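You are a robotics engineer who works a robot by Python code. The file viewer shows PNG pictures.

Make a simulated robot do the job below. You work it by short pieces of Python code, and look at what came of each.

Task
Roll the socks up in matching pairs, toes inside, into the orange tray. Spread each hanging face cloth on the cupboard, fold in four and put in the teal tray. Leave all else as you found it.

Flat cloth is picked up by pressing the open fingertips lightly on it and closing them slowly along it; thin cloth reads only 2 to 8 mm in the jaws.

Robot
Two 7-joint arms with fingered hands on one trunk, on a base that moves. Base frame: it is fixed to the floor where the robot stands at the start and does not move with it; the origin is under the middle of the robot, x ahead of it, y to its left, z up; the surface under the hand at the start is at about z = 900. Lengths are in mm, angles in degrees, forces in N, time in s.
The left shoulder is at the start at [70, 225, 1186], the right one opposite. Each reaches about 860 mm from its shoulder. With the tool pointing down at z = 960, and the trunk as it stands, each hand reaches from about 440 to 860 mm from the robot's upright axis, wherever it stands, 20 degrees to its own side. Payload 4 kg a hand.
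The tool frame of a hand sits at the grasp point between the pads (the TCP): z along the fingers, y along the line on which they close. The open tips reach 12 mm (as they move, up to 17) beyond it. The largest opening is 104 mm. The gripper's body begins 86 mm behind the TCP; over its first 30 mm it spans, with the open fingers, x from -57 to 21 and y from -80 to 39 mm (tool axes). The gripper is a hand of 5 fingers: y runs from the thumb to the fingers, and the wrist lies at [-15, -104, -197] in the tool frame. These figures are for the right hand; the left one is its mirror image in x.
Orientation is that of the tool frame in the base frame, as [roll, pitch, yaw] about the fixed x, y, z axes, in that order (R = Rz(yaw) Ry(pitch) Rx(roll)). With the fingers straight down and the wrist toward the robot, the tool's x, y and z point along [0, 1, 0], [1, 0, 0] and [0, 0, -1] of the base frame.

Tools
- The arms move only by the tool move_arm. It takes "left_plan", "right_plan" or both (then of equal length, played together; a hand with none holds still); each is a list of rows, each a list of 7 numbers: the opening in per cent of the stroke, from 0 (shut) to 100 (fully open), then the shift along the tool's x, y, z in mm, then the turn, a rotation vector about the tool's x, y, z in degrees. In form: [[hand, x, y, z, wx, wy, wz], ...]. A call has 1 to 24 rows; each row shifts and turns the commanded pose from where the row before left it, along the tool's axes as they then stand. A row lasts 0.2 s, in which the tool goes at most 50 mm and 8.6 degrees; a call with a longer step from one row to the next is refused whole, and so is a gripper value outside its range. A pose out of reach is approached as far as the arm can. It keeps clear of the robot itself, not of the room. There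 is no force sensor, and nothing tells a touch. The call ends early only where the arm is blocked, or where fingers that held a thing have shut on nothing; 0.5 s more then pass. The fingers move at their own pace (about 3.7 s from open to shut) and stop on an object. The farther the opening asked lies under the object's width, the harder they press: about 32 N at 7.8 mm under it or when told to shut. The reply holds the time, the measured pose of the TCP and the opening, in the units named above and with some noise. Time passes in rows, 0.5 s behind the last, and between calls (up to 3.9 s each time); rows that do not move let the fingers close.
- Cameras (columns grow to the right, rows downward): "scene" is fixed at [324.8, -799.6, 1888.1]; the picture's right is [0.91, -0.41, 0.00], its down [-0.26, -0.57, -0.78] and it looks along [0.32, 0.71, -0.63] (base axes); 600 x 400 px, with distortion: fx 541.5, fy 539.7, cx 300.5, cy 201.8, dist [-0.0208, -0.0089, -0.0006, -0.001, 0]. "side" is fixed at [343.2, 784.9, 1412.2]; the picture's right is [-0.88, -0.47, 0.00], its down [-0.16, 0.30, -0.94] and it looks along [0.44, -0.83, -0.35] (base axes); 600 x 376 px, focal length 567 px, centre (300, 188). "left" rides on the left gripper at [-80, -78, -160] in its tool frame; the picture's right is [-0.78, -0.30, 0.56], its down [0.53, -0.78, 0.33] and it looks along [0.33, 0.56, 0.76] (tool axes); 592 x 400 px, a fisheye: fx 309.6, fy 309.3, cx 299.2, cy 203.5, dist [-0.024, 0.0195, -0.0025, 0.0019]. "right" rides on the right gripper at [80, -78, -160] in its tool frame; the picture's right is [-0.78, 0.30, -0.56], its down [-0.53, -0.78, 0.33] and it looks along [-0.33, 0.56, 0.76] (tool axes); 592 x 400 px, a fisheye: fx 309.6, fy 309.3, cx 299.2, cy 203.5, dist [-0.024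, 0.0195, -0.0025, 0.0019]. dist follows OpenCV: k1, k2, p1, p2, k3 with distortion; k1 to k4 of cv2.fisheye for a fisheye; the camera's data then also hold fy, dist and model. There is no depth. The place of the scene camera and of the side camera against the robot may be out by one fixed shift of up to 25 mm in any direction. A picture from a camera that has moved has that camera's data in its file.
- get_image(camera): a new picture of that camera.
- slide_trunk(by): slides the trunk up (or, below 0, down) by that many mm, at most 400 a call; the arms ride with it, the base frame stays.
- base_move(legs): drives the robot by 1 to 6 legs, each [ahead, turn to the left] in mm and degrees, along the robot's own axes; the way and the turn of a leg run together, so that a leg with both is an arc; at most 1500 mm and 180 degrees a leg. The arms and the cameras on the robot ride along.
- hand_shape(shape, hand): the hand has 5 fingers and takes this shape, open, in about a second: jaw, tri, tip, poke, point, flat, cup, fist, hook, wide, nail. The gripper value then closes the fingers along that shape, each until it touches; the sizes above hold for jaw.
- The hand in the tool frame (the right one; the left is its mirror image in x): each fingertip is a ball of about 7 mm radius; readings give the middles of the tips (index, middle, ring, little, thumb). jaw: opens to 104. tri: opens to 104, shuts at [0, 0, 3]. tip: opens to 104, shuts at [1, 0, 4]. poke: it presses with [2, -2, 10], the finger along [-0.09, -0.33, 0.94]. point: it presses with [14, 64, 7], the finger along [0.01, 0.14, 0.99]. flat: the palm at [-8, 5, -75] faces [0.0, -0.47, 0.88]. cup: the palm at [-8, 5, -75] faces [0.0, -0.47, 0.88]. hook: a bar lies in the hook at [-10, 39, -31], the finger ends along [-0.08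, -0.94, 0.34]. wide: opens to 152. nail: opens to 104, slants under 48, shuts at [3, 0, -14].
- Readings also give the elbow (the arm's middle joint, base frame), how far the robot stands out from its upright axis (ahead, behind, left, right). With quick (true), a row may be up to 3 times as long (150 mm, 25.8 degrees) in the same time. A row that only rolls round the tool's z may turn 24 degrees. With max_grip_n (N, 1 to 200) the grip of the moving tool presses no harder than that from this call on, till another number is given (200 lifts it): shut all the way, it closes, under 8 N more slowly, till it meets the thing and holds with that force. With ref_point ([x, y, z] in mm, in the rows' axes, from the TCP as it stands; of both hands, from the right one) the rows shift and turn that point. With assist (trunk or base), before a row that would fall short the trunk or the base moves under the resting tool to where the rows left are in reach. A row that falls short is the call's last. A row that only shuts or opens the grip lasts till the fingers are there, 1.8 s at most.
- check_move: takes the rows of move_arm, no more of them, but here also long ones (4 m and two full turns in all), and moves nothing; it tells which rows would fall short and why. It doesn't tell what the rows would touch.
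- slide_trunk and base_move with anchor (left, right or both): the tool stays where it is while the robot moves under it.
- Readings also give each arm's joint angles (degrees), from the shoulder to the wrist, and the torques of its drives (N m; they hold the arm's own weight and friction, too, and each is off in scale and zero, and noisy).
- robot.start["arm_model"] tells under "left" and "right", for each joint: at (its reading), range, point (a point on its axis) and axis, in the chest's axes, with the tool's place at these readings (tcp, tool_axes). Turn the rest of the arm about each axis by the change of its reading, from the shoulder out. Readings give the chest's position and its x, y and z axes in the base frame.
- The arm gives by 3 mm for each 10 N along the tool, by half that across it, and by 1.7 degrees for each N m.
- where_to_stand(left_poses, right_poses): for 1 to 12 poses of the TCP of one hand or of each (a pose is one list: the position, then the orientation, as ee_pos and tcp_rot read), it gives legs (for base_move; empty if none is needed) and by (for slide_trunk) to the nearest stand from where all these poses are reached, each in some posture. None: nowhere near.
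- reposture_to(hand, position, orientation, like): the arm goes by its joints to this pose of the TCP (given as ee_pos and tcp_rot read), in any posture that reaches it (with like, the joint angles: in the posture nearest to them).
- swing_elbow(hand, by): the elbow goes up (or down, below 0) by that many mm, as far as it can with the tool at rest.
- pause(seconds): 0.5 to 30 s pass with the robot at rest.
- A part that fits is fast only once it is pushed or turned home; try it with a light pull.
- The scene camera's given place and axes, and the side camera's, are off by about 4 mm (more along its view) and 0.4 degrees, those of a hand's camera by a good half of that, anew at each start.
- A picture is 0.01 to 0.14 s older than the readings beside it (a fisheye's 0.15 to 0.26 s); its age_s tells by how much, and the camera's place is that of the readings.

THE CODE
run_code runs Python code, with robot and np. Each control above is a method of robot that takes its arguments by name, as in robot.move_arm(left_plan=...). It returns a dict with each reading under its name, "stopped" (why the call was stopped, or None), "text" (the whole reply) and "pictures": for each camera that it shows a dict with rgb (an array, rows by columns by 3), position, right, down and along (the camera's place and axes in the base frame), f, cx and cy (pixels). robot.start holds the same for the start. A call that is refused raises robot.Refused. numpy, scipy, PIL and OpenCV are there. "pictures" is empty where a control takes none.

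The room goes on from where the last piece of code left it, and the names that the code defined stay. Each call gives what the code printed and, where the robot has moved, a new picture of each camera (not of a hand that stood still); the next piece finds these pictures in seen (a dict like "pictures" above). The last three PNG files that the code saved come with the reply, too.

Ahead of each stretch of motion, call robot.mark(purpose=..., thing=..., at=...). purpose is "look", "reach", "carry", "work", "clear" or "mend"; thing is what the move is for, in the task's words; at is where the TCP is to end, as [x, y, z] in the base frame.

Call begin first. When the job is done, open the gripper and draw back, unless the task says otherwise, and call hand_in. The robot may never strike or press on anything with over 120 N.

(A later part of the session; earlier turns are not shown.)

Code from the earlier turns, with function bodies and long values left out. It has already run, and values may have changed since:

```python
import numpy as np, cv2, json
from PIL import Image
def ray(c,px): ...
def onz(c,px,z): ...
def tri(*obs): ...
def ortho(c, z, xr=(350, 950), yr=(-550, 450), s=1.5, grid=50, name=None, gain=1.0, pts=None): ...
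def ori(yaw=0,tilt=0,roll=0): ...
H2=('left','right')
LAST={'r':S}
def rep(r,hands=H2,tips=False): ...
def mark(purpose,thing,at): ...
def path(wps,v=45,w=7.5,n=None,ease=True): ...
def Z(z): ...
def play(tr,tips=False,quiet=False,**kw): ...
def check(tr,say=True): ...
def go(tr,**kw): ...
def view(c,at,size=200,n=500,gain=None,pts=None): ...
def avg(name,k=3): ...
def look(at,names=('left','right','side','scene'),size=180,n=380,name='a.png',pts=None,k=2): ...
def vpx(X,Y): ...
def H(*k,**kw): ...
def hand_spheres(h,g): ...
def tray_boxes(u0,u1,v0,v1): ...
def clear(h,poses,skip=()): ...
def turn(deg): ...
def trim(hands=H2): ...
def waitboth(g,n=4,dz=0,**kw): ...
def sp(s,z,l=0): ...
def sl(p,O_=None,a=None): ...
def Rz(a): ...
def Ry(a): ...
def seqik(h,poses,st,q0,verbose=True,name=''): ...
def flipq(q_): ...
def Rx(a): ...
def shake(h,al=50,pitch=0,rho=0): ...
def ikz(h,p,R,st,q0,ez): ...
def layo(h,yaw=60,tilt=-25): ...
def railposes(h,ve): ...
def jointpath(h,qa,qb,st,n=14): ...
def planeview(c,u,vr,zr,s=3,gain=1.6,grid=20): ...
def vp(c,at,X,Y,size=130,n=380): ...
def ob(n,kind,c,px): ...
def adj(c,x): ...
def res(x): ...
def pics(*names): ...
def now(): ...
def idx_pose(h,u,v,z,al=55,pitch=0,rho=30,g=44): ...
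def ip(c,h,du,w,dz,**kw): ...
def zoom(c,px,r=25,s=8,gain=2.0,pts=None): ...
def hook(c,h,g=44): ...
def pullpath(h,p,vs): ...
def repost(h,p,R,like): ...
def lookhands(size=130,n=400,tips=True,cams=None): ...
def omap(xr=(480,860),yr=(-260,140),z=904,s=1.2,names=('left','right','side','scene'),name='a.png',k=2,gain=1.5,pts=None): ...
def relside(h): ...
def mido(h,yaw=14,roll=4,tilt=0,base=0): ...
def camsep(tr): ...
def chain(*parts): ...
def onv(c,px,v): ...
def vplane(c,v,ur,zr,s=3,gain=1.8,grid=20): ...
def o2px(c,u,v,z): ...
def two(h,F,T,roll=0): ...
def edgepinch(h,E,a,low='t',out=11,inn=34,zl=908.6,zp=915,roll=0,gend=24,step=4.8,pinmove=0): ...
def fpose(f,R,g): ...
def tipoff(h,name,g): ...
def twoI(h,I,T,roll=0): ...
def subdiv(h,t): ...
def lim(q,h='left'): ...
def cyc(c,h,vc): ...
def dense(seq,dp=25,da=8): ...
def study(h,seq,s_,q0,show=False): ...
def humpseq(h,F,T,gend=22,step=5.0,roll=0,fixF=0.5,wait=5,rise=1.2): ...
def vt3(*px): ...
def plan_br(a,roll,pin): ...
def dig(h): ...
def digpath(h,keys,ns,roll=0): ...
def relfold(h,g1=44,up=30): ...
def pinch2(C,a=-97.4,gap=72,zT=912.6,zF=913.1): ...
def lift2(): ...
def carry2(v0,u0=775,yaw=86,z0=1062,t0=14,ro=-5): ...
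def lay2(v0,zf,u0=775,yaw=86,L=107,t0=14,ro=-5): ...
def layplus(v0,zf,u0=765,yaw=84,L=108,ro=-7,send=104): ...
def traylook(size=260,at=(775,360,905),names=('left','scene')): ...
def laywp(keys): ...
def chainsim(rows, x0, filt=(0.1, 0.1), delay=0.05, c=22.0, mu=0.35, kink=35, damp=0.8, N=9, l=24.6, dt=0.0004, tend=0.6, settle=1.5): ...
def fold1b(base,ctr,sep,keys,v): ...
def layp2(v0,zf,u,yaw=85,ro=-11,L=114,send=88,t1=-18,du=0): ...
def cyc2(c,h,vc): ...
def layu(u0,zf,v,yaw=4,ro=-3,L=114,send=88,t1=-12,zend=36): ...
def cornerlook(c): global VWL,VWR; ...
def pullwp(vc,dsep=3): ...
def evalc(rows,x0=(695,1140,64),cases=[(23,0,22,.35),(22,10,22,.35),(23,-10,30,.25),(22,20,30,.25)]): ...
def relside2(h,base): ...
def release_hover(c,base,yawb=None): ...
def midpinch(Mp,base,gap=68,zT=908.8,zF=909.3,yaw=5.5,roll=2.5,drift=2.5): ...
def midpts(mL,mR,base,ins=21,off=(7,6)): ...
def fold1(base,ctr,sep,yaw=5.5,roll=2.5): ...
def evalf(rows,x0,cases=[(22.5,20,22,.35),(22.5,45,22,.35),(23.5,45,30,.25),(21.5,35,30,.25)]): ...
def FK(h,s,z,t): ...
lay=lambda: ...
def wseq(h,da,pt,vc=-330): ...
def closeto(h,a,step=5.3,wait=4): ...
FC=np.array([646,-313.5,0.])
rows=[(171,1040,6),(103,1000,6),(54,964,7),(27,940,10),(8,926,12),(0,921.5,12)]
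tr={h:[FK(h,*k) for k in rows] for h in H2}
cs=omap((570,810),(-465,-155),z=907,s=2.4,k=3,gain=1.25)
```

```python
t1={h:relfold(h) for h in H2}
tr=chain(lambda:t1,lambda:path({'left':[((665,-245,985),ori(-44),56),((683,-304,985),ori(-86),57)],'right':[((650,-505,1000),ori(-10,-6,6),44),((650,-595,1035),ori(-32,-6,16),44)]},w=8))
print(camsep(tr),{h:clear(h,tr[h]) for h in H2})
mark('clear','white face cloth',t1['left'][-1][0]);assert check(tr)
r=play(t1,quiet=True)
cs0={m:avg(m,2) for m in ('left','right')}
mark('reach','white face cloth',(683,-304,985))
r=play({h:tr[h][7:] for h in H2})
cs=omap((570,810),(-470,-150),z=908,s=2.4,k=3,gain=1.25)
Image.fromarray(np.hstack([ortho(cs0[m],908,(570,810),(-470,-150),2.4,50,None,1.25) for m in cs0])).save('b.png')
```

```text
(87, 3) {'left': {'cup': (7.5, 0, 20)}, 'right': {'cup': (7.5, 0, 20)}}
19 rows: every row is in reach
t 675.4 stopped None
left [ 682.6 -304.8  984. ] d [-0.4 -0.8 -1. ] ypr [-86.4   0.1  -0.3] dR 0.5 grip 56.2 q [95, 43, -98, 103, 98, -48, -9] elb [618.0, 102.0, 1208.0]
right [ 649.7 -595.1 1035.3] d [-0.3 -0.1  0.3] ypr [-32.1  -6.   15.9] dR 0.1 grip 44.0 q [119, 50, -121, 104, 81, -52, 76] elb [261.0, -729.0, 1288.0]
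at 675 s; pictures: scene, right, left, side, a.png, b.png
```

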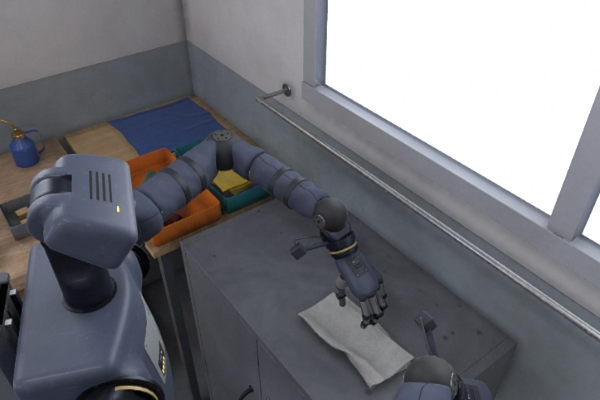

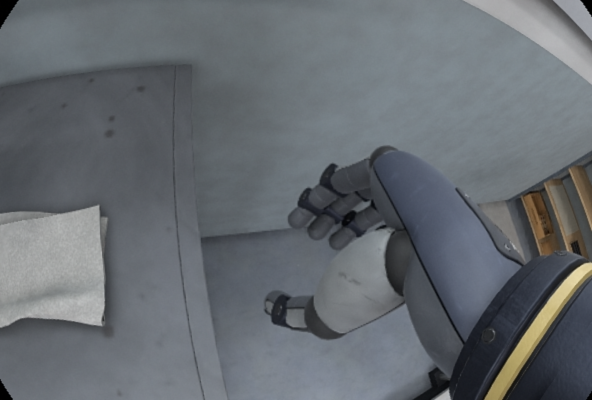

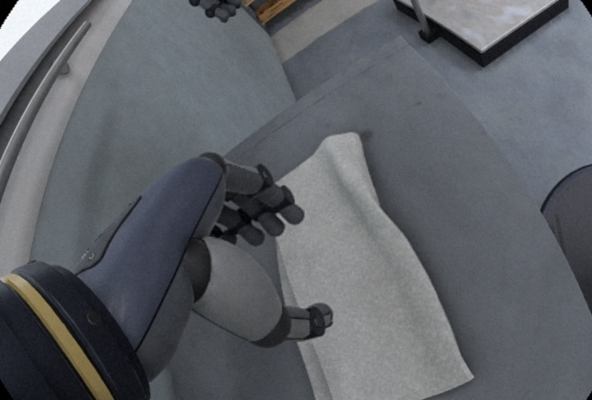

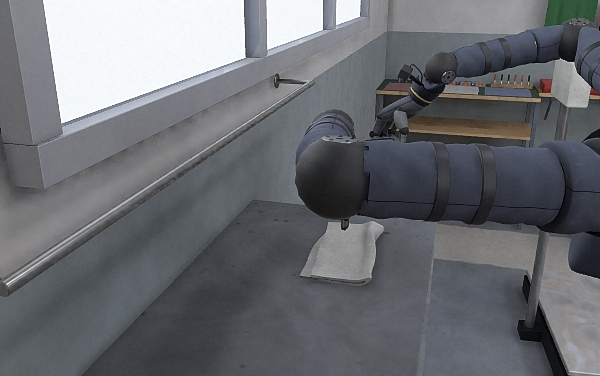

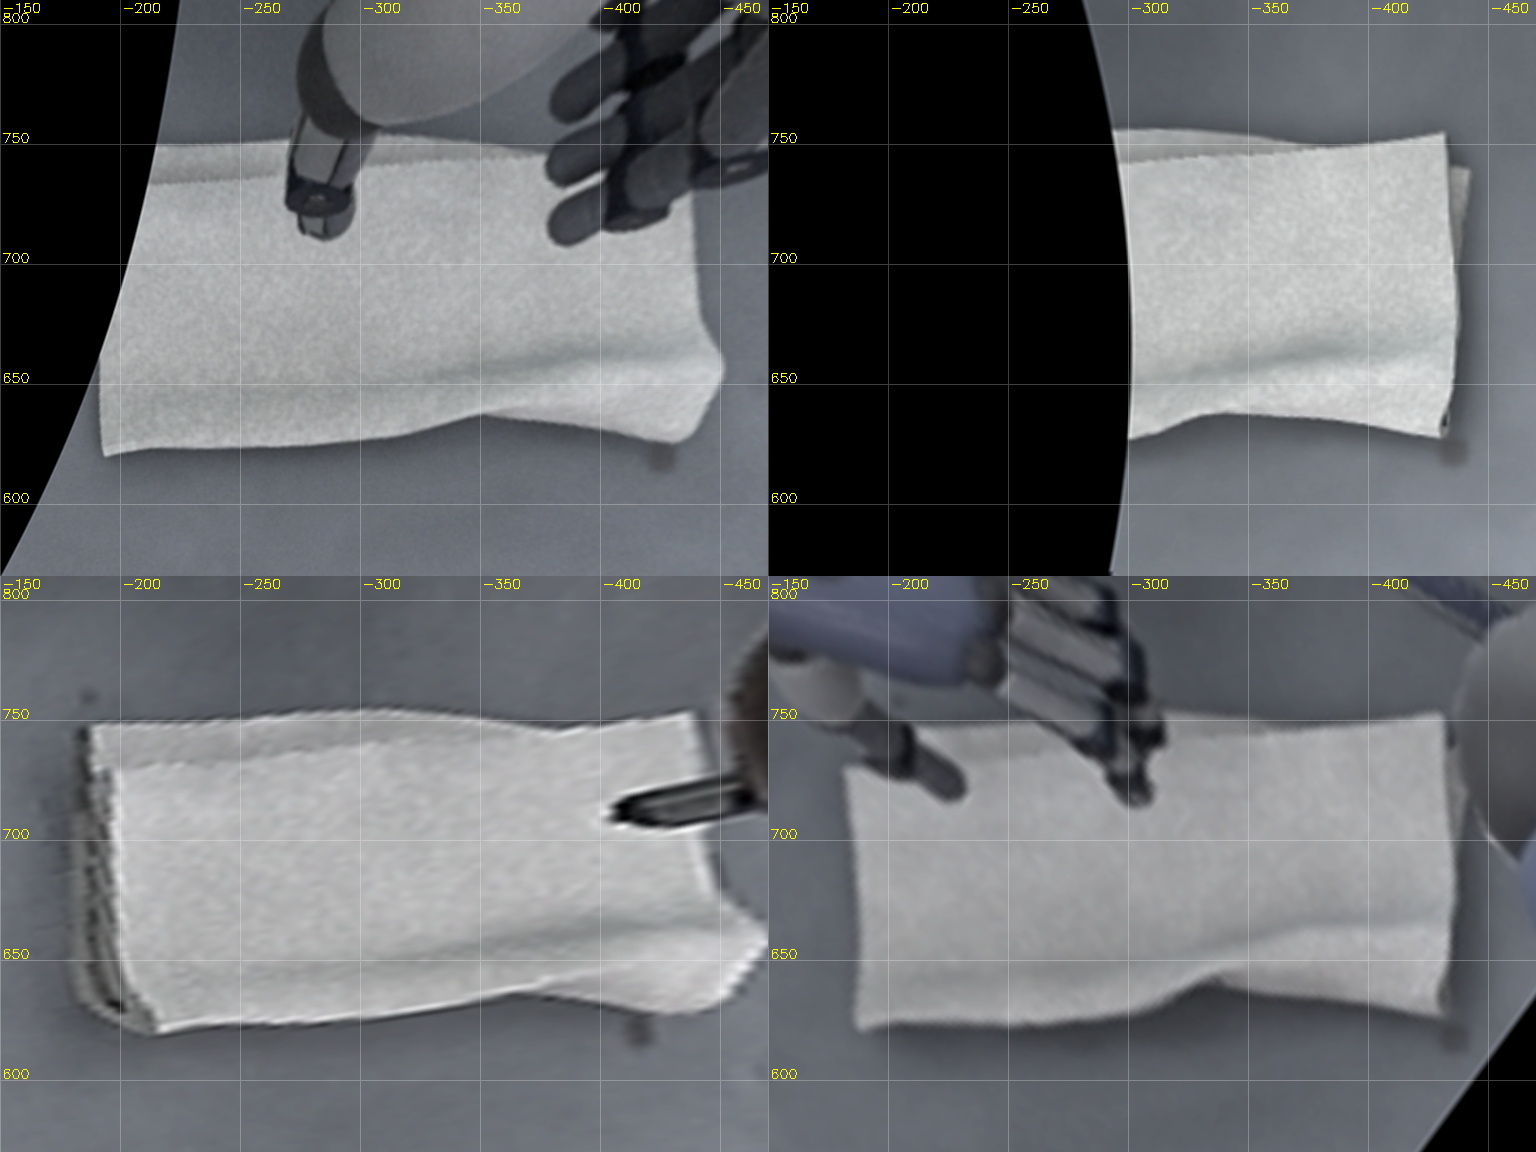

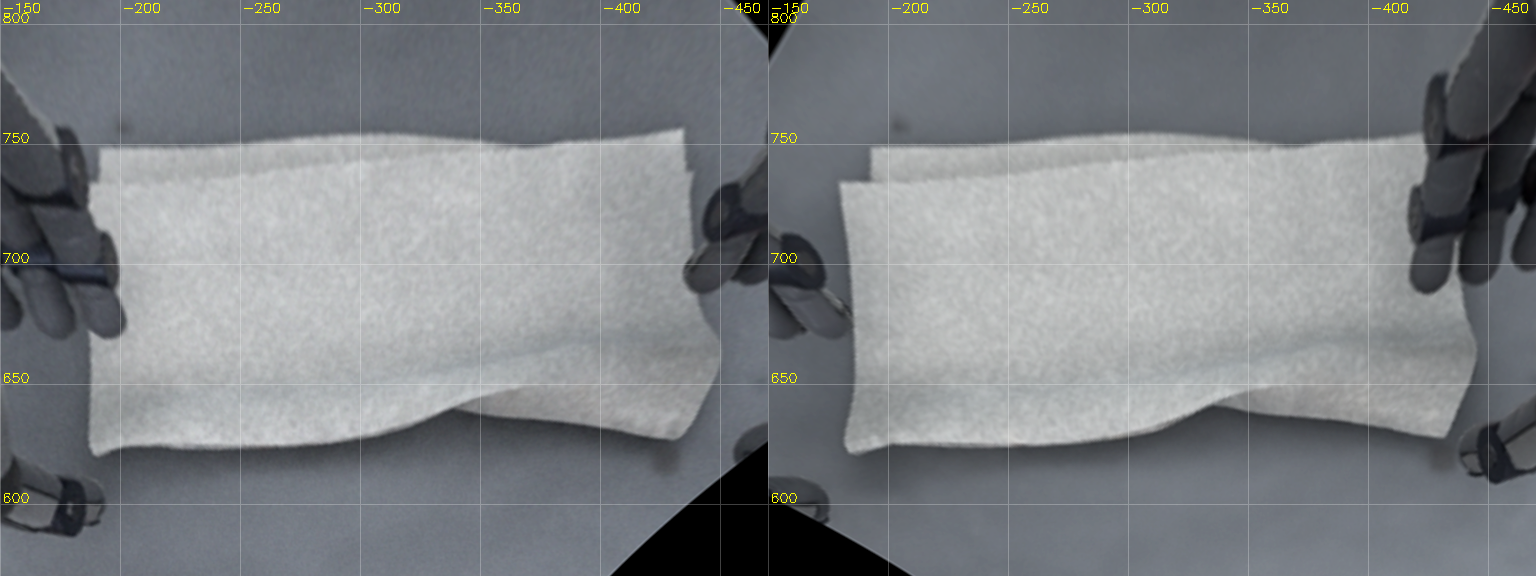

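```python
import inspect, linecache
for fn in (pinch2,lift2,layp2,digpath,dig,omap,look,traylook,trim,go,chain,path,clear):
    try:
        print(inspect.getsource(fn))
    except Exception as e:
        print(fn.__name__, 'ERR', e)
rep()
```

```text
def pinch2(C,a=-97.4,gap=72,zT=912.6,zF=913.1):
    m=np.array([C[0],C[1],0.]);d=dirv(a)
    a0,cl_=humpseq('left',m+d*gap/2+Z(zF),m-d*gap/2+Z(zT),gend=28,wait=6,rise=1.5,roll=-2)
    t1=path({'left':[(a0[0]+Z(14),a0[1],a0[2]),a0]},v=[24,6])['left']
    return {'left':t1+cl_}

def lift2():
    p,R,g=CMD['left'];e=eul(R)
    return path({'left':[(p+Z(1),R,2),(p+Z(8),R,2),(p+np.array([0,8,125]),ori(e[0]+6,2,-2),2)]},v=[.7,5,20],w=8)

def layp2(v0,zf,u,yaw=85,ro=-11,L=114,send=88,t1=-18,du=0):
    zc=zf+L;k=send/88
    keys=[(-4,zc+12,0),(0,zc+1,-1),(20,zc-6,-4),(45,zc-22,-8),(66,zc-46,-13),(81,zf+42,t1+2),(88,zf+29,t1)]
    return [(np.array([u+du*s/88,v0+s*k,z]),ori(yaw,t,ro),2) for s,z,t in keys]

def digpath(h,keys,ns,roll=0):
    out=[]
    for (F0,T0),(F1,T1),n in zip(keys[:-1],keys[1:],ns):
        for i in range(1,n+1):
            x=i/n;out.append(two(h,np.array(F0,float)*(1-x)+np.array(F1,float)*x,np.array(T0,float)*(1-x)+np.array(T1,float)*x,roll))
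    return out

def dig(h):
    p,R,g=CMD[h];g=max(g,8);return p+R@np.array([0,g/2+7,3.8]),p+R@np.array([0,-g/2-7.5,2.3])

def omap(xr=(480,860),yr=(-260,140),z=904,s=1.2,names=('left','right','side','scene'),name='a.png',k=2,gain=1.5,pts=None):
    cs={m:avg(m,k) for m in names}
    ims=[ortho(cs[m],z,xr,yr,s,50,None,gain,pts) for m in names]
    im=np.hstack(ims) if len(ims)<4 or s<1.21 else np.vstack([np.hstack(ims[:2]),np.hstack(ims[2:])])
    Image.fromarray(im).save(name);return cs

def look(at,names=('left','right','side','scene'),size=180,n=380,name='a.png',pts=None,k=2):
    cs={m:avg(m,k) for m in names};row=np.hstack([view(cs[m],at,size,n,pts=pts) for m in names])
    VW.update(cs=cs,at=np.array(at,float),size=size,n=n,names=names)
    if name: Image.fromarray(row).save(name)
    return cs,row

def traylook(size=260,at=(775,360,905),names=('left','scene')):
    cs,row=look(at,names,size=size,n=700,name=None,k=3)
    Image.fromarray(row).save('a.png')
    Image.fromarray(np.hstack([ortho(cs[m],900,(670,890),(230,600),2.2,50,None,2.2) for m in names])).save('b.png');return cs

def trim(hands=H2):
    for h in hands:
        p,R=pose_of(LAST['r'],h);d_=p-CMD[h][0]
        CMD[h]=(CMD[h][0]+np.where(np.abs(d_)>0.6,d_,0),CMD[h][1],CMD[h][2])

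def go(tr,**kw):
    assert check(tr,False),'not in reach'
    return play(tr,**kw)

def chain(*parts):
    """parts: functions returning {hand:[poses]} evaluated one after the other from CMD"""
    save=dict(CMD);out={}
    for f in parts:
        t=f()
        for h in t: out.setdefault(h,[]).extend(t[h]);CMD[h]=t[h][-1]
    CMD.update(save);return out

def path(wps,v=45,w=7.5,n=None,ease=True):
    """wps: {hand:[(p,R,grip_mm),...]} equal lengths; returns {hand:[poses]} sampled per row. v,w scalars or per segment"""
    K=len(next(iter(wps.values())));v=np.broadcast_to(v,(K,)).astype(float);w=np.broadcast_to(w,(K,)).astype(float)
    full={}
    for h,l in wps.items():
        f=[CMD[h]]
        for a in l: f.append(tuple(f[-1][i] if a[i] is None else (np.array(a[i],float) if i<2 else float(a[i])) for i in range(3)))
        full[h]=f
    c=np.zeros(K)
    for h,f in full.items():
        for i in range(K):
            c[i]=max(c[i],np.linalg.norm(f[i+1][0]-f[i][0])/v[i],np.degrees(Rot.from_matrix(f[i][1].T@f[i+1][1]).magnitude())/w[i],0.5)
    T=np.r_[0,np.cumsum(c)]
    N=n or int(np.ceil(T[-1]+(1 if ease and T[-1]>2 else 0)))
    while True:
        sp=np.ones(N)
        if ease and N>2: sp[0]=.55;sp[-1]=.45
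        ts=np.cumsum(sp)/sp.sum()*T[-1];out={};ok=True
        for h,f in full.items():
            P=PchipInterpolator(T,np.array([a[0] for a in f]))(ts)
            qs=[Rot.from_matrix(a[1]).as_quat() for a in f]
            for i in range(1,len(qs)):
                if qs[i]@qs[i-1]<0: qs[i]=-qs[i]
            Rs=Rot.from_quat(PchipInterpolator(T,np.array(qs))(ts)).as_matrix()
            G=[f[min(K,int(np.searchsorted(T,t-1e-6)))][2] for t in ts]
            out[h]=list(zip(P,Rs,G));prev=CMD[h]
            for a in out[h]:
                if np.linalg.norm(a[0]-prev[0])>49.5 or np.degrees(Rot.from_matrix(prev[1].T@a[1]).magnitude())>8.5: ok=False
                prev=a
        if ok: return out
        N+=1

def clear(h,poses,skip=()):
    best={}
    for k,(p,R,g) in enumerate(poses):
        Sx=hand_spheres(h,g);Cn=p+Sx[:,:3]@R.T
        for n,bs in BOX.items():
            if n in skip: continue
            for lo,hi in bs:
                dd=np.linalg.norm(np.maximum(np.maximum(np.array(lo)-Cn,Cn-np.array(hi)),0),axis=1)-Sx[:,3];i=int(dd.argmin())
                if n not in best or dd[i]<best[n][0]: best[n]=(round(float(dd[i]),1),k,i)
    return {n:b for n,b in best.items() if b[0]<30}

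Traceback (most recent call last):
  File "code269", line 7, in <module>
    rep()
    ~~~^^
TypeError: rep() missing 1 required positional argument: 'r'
at 675 s; pictures: none, as the robot has not moved
```

```python
rep(LAST['r'])
cs=omap((570,810),(-470,-150),z=908,s=2.4,gain=1.25)
```

```text
t 675.4 stopped None
left [ 682.6 -304.8  984. ] d [-0.4 -0.8 -1. ] ypr [-86.4   0.1  -0.3] dR 0.5 grip 56.2 q [95, 43, -98, 103, 98, -48, -9] elb [618.0, 102.0, 1208.0]
right [ 649.7 -595.1 1035.3] d [-0.3 -0.1  0.3] ypr [-32.1  -6.   15.9] dR 0.1 grip 44.0 q [119, 50, -121, 104, 81, -52, 76] elb [261.0, -729.0, 1288.0]
at 675 s; pictures: a.png
```

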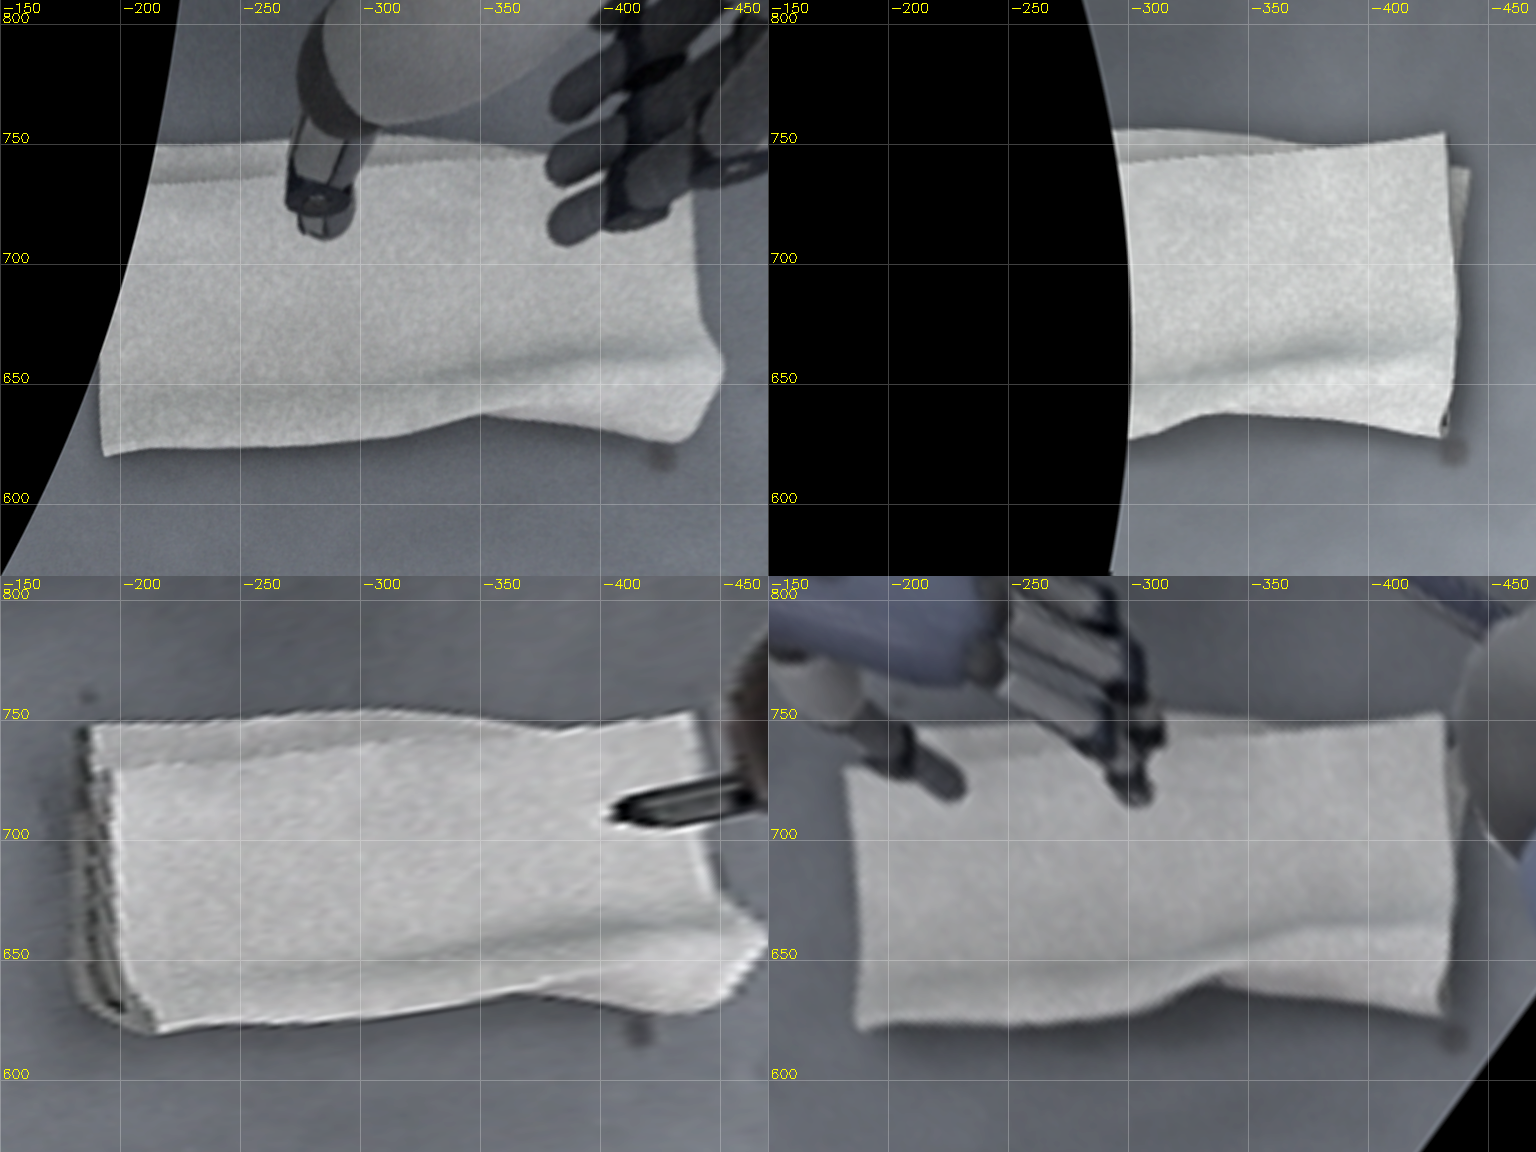

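```python
trim(('left',))
tr=pinch2((685,-303),-87.5)
print(len(tr['left']), clear('left',tr['left'],skip=('top','cupboard')))
mark('reach','white face cloth',(685,-303,912))
r=go(tr,max_grip_n=8)
cs=omap((570,810),(-470,-150),z=908,s=2.4,gain=1.25)
```

```text
21 {'cup': (3.4, 14, 20)}
t 680.1 stopped None
left [ 685.2 -302.3  917.7] d [0.1 0.8 0.3] ypr [-87.8   4.1  -2. ] dR 0.3 grip 17.8 q [86, 44, -99, 101, 99, -40, -18] elb [615.0, 109.0, 1166.0]
at 680 s; pictures: scene, left, side, a.png
```

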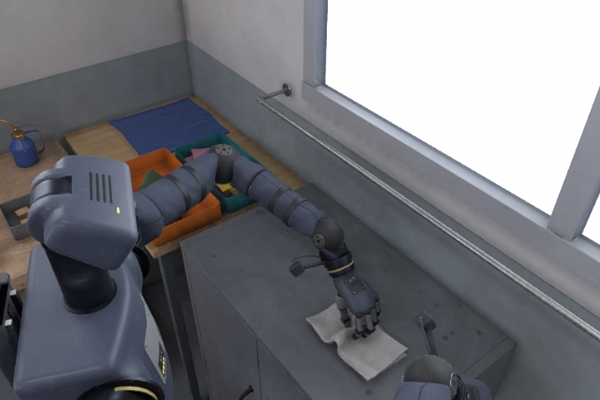

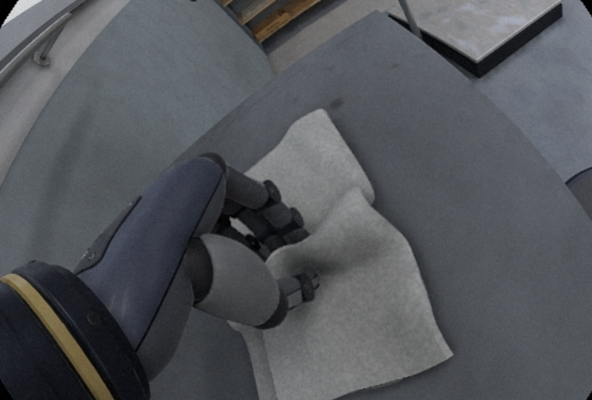

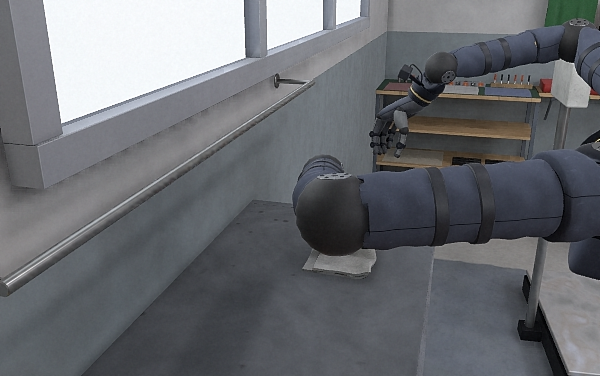

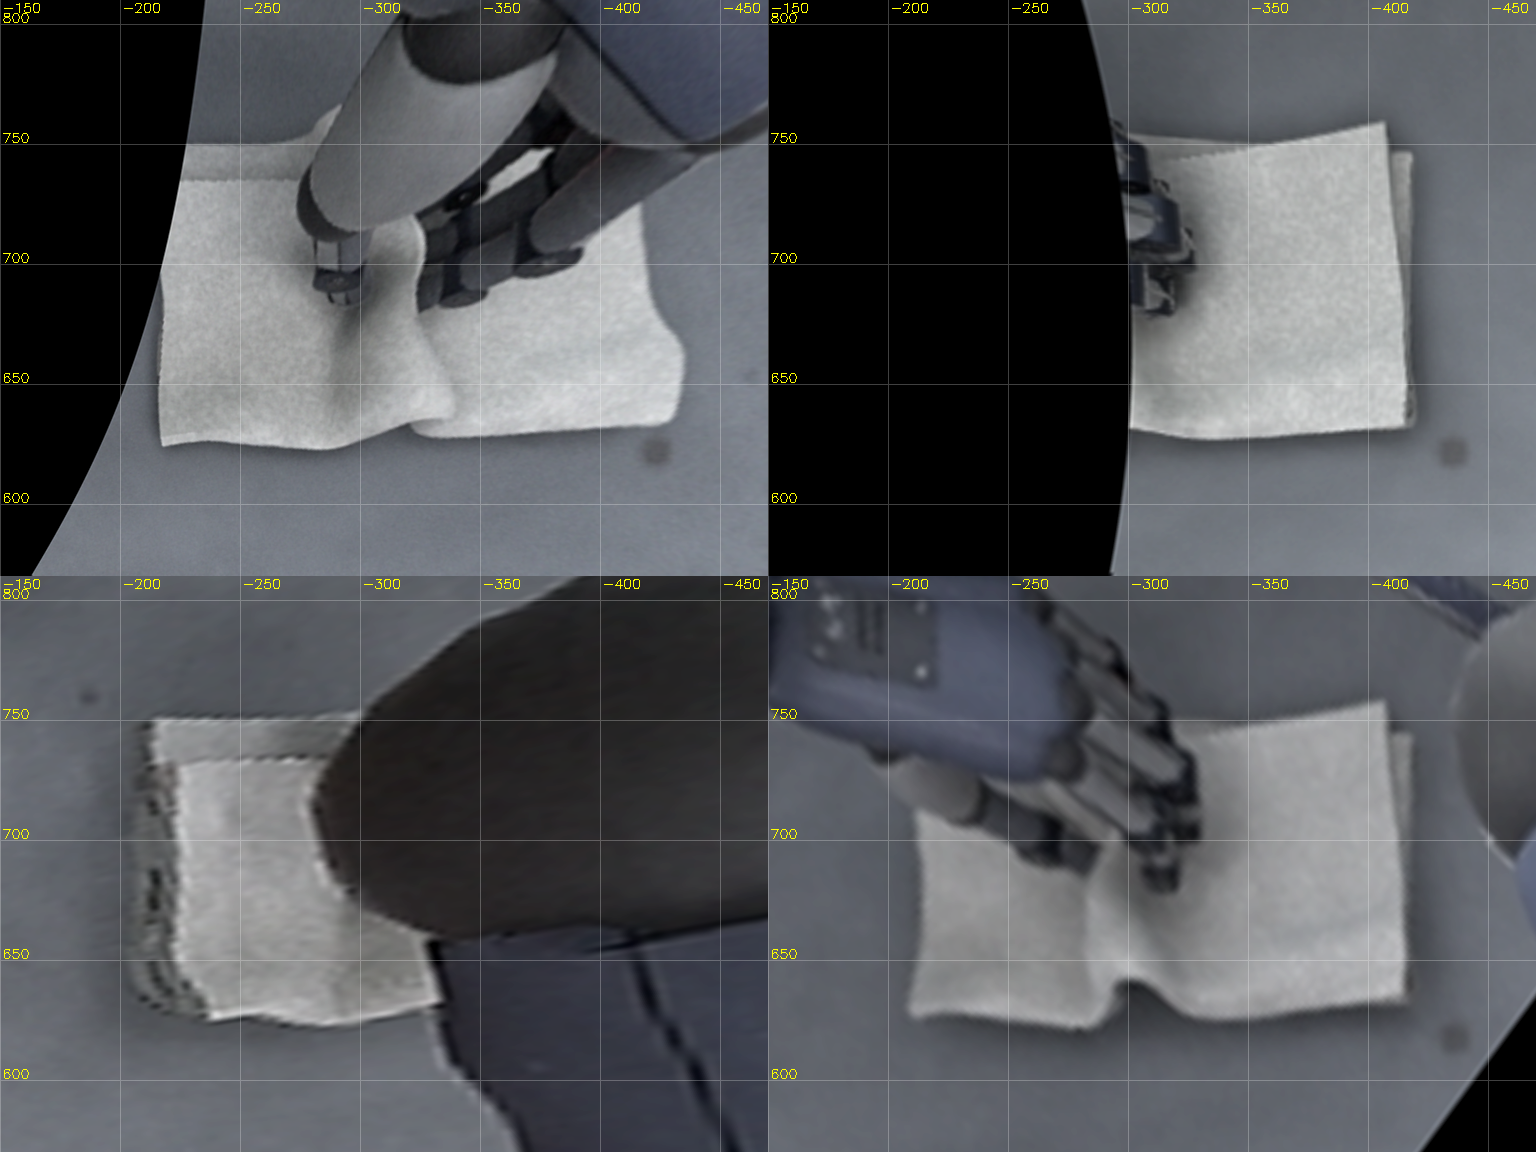

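```python
wpc=[((700,-40,1068),ori(-48,2,-2),2),((738,250,1078),ori(18,2,-4),2),((762,400,1074),ori(72,2,-7),2),((766,446,1066),ori(85,0,-8),2)]
tr=chain(lift2,lambda:path({'left':wpc},v=[38,38,30,16],w=8))
print(len(tr['left']), clear('left',tr['left']), check(tr,False))
mark('carry','white face cloth',(766,446,1066))
r=go(tr,max_grip_n=8)
cs,row=look((766,436,995),names=('left','scene'),size=260,n=700)
```

```text
37 {'cup': (5.3, 0, 5)} True
t 688.8 stopped None
left [ 768.9  446.5 1065.4] d [ 2.9  0.5 -0.6] ypr [84.9  0.1 -7.9] dR 0.2 grip 10.4 q [102, 93, -87, 70, 49, -89, 79] elb [418.0, 302.0, 1188.0]
at 690 s; pictures: scene, left, side, a.png
```

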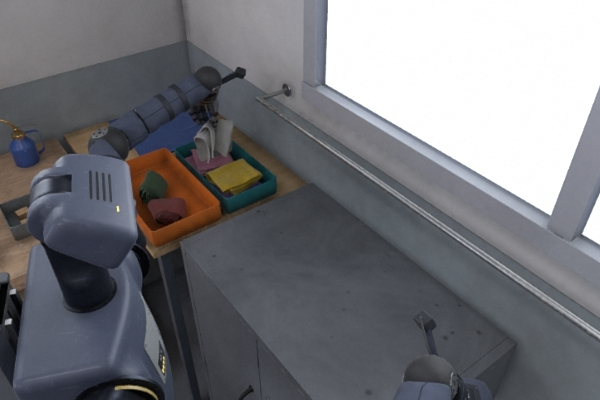

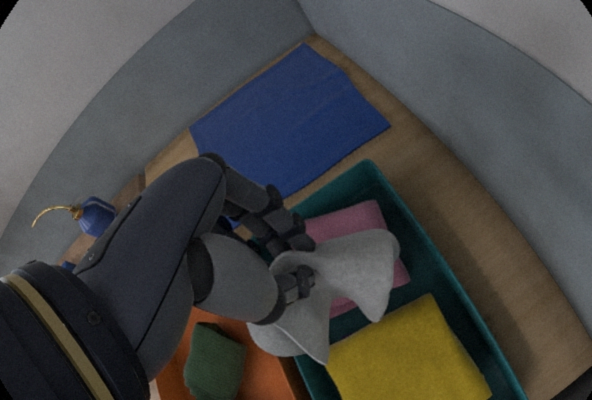

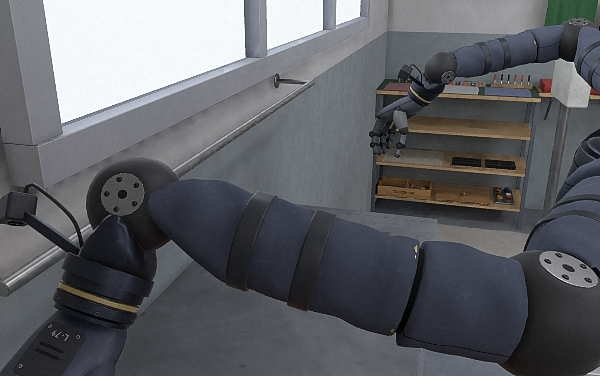

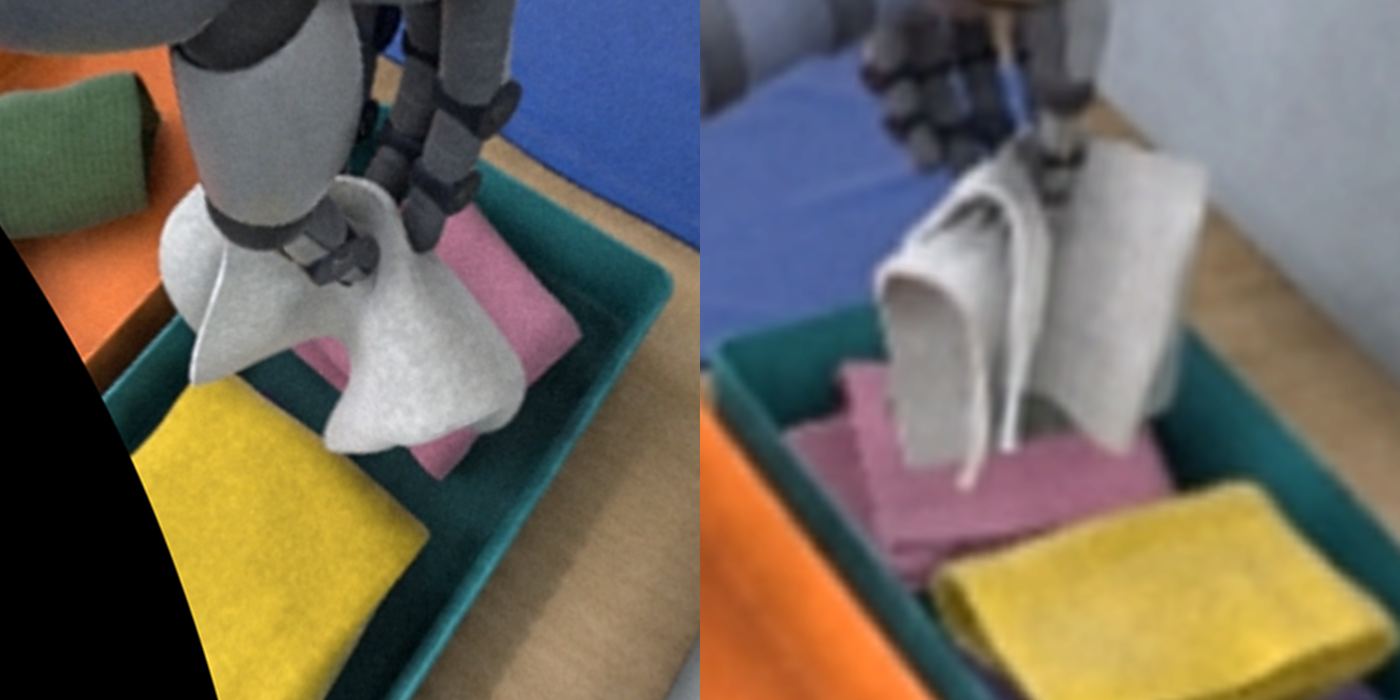

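```python
import re
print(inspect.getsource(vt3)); 
def t_(a,b):
    return tri(vpx(*a),vpx(*b))
for n_,a,b in [('thumb-half near corner (robot side)',(193,383),(1008,450)),('alt',(193,383),(963,487)),('wall-side corner',(328,446),(1122,455)),('wall-side top',(524,385),(1205,168)),('pink corner wall near',(440,478),(1172,492))]:
    try: print(n_,t_(a,b))
    except Exception as e: print(n_,e)
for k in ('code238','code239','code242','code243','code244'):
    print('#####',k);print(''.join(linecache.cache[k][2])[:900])
```

```text
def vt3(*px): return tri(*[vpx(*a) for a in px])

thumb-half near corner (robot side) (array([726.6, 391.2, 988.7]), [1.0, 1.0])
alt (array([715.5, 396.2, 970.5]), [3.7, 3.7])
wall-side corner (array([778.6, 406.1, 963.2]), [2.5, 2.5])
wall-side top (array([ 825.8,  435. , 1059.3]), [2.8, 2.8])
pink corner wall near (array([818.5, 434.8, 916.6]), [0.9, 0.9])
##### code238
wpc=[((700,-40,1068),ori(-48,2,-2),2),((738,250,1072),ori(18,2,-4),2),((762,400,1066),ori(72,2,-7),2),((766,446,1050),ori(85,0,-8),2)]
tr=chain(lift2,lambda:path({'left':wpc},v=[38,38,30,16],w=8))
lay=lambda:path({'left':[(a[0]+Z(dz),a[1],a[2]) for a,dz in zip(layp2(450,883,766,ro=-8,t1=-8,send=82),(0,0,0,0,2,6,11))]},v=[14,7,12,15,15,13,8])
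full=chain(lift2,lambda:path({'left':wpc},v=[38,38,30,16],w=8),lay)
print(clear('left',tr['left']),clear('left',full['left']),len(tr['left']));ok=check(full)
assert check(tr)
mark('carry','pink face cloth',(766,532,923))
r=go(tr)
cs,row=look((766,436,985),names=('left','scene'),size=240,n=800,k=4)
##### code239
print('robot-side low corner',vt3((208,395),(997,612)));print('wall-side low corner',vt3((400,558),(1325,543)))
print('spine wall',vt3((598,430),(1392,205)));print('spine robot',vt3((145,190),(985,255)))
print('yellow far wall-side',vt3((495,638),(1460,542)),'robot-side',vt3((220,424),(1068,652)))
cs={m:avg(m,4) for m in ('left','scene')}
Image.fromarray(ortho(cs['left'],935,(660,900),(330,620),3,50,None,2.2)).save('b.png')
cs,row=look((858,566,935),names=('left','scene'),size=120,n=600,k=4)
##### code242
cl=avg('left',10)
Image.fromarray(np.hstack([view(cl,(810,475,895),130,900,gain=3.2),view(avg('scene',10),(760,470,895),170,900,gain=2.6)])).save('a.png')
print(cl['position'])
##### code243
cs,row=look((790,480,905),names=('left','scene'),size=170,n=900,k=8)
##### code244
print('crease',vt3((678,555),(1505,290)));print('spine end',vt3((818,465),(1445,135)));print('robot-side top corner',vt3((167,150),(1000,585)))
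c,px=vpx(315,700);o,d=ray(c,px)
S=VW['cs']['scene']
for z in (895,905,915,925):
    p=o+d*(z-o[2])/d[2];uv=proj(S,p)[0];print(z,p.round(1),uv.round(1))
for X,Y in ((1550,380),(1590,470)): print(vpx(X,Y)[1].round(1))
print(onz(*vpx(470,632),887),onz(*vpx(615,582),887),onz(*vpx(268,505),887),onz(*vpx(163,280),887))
at 690 s; pictures: none, as the robot has not moved
```

```python
cs,row=look((766,425,1000),names=('left','scene'),size=190,n=850,k=8)
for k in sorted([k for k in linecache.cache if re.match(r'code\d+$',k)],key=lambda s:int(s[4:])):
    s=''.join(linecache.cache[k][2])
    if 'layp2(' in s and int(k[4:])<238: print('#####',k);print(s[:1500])
```

```text
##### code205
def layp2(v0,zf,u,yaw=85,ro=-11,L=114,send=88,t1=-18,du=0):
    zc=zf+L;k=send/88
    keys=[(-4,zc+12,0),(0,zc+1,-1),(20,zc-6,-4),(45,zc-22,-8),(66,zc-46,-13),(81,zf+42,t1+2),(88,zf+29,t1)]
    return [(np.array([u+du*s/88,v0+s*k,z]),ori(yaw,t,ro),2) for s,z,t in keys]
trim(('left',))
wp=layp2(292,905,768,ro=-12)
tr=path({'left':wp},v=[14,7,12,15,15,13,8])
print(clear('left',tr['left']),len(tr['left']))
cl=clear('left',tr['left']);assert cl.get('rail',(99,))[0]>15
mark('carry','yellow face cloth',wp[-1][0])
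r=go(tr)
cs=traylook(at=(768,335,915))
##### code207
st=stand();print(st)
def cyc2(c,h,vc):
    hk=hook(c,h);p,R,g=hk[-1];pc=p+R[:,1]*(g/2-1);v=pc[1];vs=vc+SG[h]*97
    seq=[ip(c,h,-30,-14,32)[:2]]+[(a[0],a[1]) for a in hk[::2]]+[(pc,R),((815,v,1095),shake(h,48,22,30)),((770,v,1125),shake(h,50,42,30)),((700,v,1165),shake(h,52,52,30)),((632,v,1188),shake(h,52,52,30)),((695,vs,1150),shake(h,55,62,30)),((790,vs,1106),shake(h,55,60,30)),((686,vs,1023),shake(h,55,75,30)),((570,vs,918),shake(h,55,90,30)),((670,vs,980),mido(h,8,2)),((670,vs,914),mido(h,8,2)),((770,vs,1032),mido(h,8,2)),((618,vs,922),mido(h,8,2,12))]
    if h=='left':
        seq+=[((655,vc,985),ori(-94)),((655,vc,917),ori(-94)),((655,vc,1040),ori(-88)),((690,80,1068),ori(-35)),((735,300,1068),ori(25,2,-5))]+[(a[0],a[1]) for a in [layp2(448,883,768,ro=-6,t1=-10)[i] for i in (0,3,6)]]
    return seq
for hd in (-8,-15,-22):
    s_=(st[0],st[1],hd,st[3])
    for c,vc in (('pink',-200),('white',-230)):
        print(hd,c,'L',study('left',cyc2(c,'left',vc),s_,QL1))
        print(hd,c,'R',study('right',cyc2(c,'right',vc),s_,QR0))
at 690 s; pictures: a.png
```

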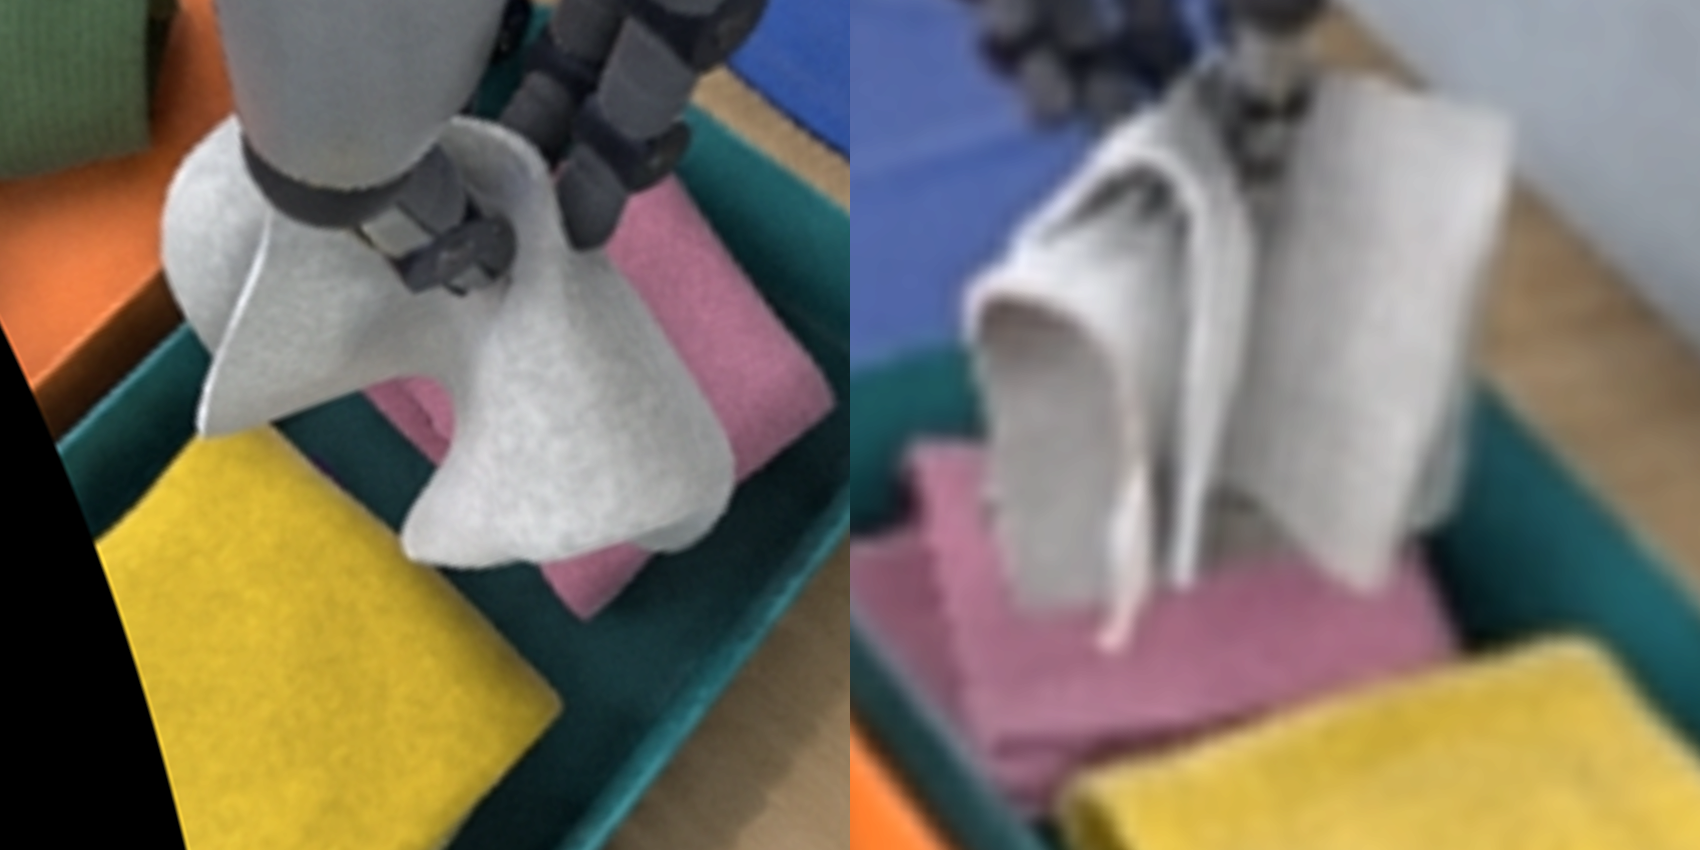

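```python
print(vt3((203,435),(1183,585)),vt3((410,553),(1365,590)),vt3((665,550),(1445,525)),vt3((730,470),(1510,115)),vt3((165,215),(975,300)))
for nm,px in (('inner thumb corner',(1110,650)),('finger corner',(1018,610)),('mid',(1235,490))):
    o,d=ray(*vpx(*px))
    print(nm,[ (o+d*(v-o[1])/d[1]).round().tolist() for v in (395,415,435,455)])
print('pink',vt3((585,618),(1460,650)),onz(*vpx(915,443),915).round(),onz(*vpx(975,745),912).round(),onz(*vpx(832,402),915).round())
print('yellow',vt3((560,708),(1590,637)),vt3((240,400),(1065,790)))
```

```text
(array([726.7, 391.3, 988.5]), [0.5, 0.5]) (array([778.1, 406.2, 963.7]), [1.1, 1.1]) (array([825. , 457.2, 938. ]), [0.8, 0.8]) (array([ 825.1,  434.2, 1061.2]), [3.4, 3.4]) (array([ 700.8,  419.5, 1045.5]), [10.7, 10.7])
inner thumb corner [[711.0, 395.0, 973.0], [720.0, 415.0, 959.0], [729.0, 435.0, 944.0], [738.0, 455.0, 929.0]]
finger corner [[689.0, 395.0, 990.0], [698.0, 415.0, 976.0], [707.0, 435.0, 961.0], [715.0, 455.0, 947.0]]
mid [[742.0, 395.0, 1007.0], [751.0, 415.0, 992.0], [761.0, 435.0, 978.0], [770.0, 455.0, 964.0]]
pink (array([819. , 433.6, 918.5]), [0.9, 0.9]) [742. 577. 915.] [705. 456. 912.] [834. 536. 915.]
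yellow (array([832.7, 404.9, 935.9]), [3.5, 3.5]) (array([705.3, 411.9, 928.2]), [2.0, 2.0])
at 690 s; pictures: none, as the robot has not moved
```

```python
trim(('left',))
keys=[(432,1050,0),(430,1041,-1),(447,1036,-3),(467,1027,-6),(488,1010,-9),(507,987,-12),(520,962,-13),(527,946,-13)]
wp=[(np.array([771,v,z],float),ori(85,t,ro),2) for (v,z,t),ro in zip(keys,(-9,-9,-9,-9,-9,-8,-6,-4))]
tr=path({'left':wp},v=[12,7,10,12,15,15,13,8])
cl=clear('left',tr['left']);print(cl,len(tr['left']),check(tr,False))
print([(a[0].round().tolist()) for a in tr['left']])
p,R,g=tr['left'][-1];print(p+R@np.array([0,12,3.8]),p+R@np.array([0,-12.5,2.3]))
```

```text
16 rows: left hand would fall short: row 15 (row 15: the arm is stretched; short by 4.0 mm and 1.0 degrees; no clear posture reaches the last pose from here; it does with the tool turned by [30.0, 4.0, 2.0] degrees about the base axes; with assist the robot looks for a place from which the rows are in reach)
{'teal': (12.7, 15, 6)} 16 False
[[770.0, 440.0, 1061.0], [771.0, 433.0, 1052.0], [771.0, 430.0, 1044.0], [771.0, 432.0, 1040.0], [771.0, 443.0, 1037.0], [771.0, 454.0, 1034.0], [771.0, 465.0, 1028.0], [771.0, 476.0, 1021.0], [771.0, 488.0, 1010.0], [771.0, 498.0, 999.0], [771.0, 507.0, 988.0], [771.0, 513.0, 976.0], [771.0, 519.0, 964.0], [771.0, 523.0, 956.0], [771.0, 526.0, 949.0], [771.0, 527.0, 946.0]]
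[772.20880881 537.77535792 939.60700046] [770.05332159 514.33857501 946.57629612]
at 690 s; pictures: scene, side
```

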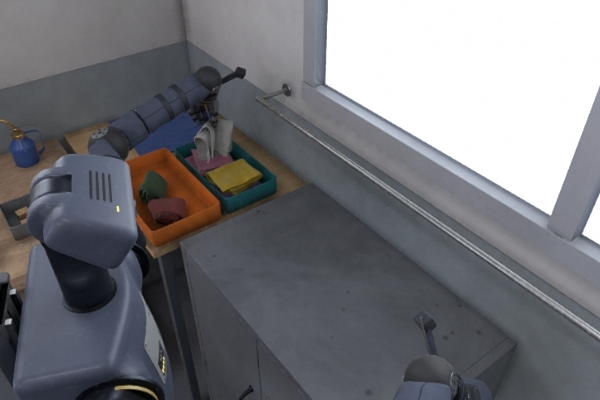

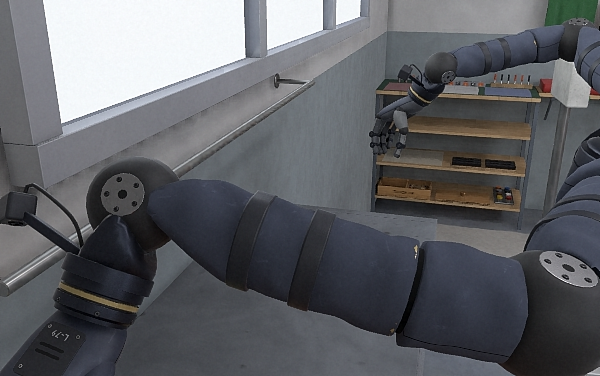

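```python
keys=[(432,1050,0),(430,1041,-1),(447,1036,-3),(467,1027,-5),(488,1010,-7),(507,987,-8),(520,962,-8),(527,945,-7)]
wp=[(np.array([771,v,z],float),ori(85,t,ro),2) for (v,z,t),ro in zip(keys,(-9,-9,-9,-9,-9,-8,-6,-4))]
tr=path({'left':wp},v=[12,7,10,12,15,15,13,8])
cl=clear('left',tr['left']);print(cl,len(tr['left']))
assert cl.get('rail',(99,))[0]>15 and cl.get('teal',(99,))[0]>1
assert check(tr,False)
mark('carry','white face cloth',wp[-1][0])
r=go(tr)
cs=traylook(at=(768,480,920),size=230)
```

```text
{'teal': (14.0, 15, 6)} 16
t 693.4 stopped None
left [770.7 527.2 945. ] d [-0.3  0.2 -0. ] ypr [85.  -7.2 -4.1] dR 0.2 grip 10.4 q [85, 81, -95, 29, 75, -65, 61] elb [484.0, 269.0, 1179.0]
at 694 s; pictures: scene, left, side, a.png, b.png
```

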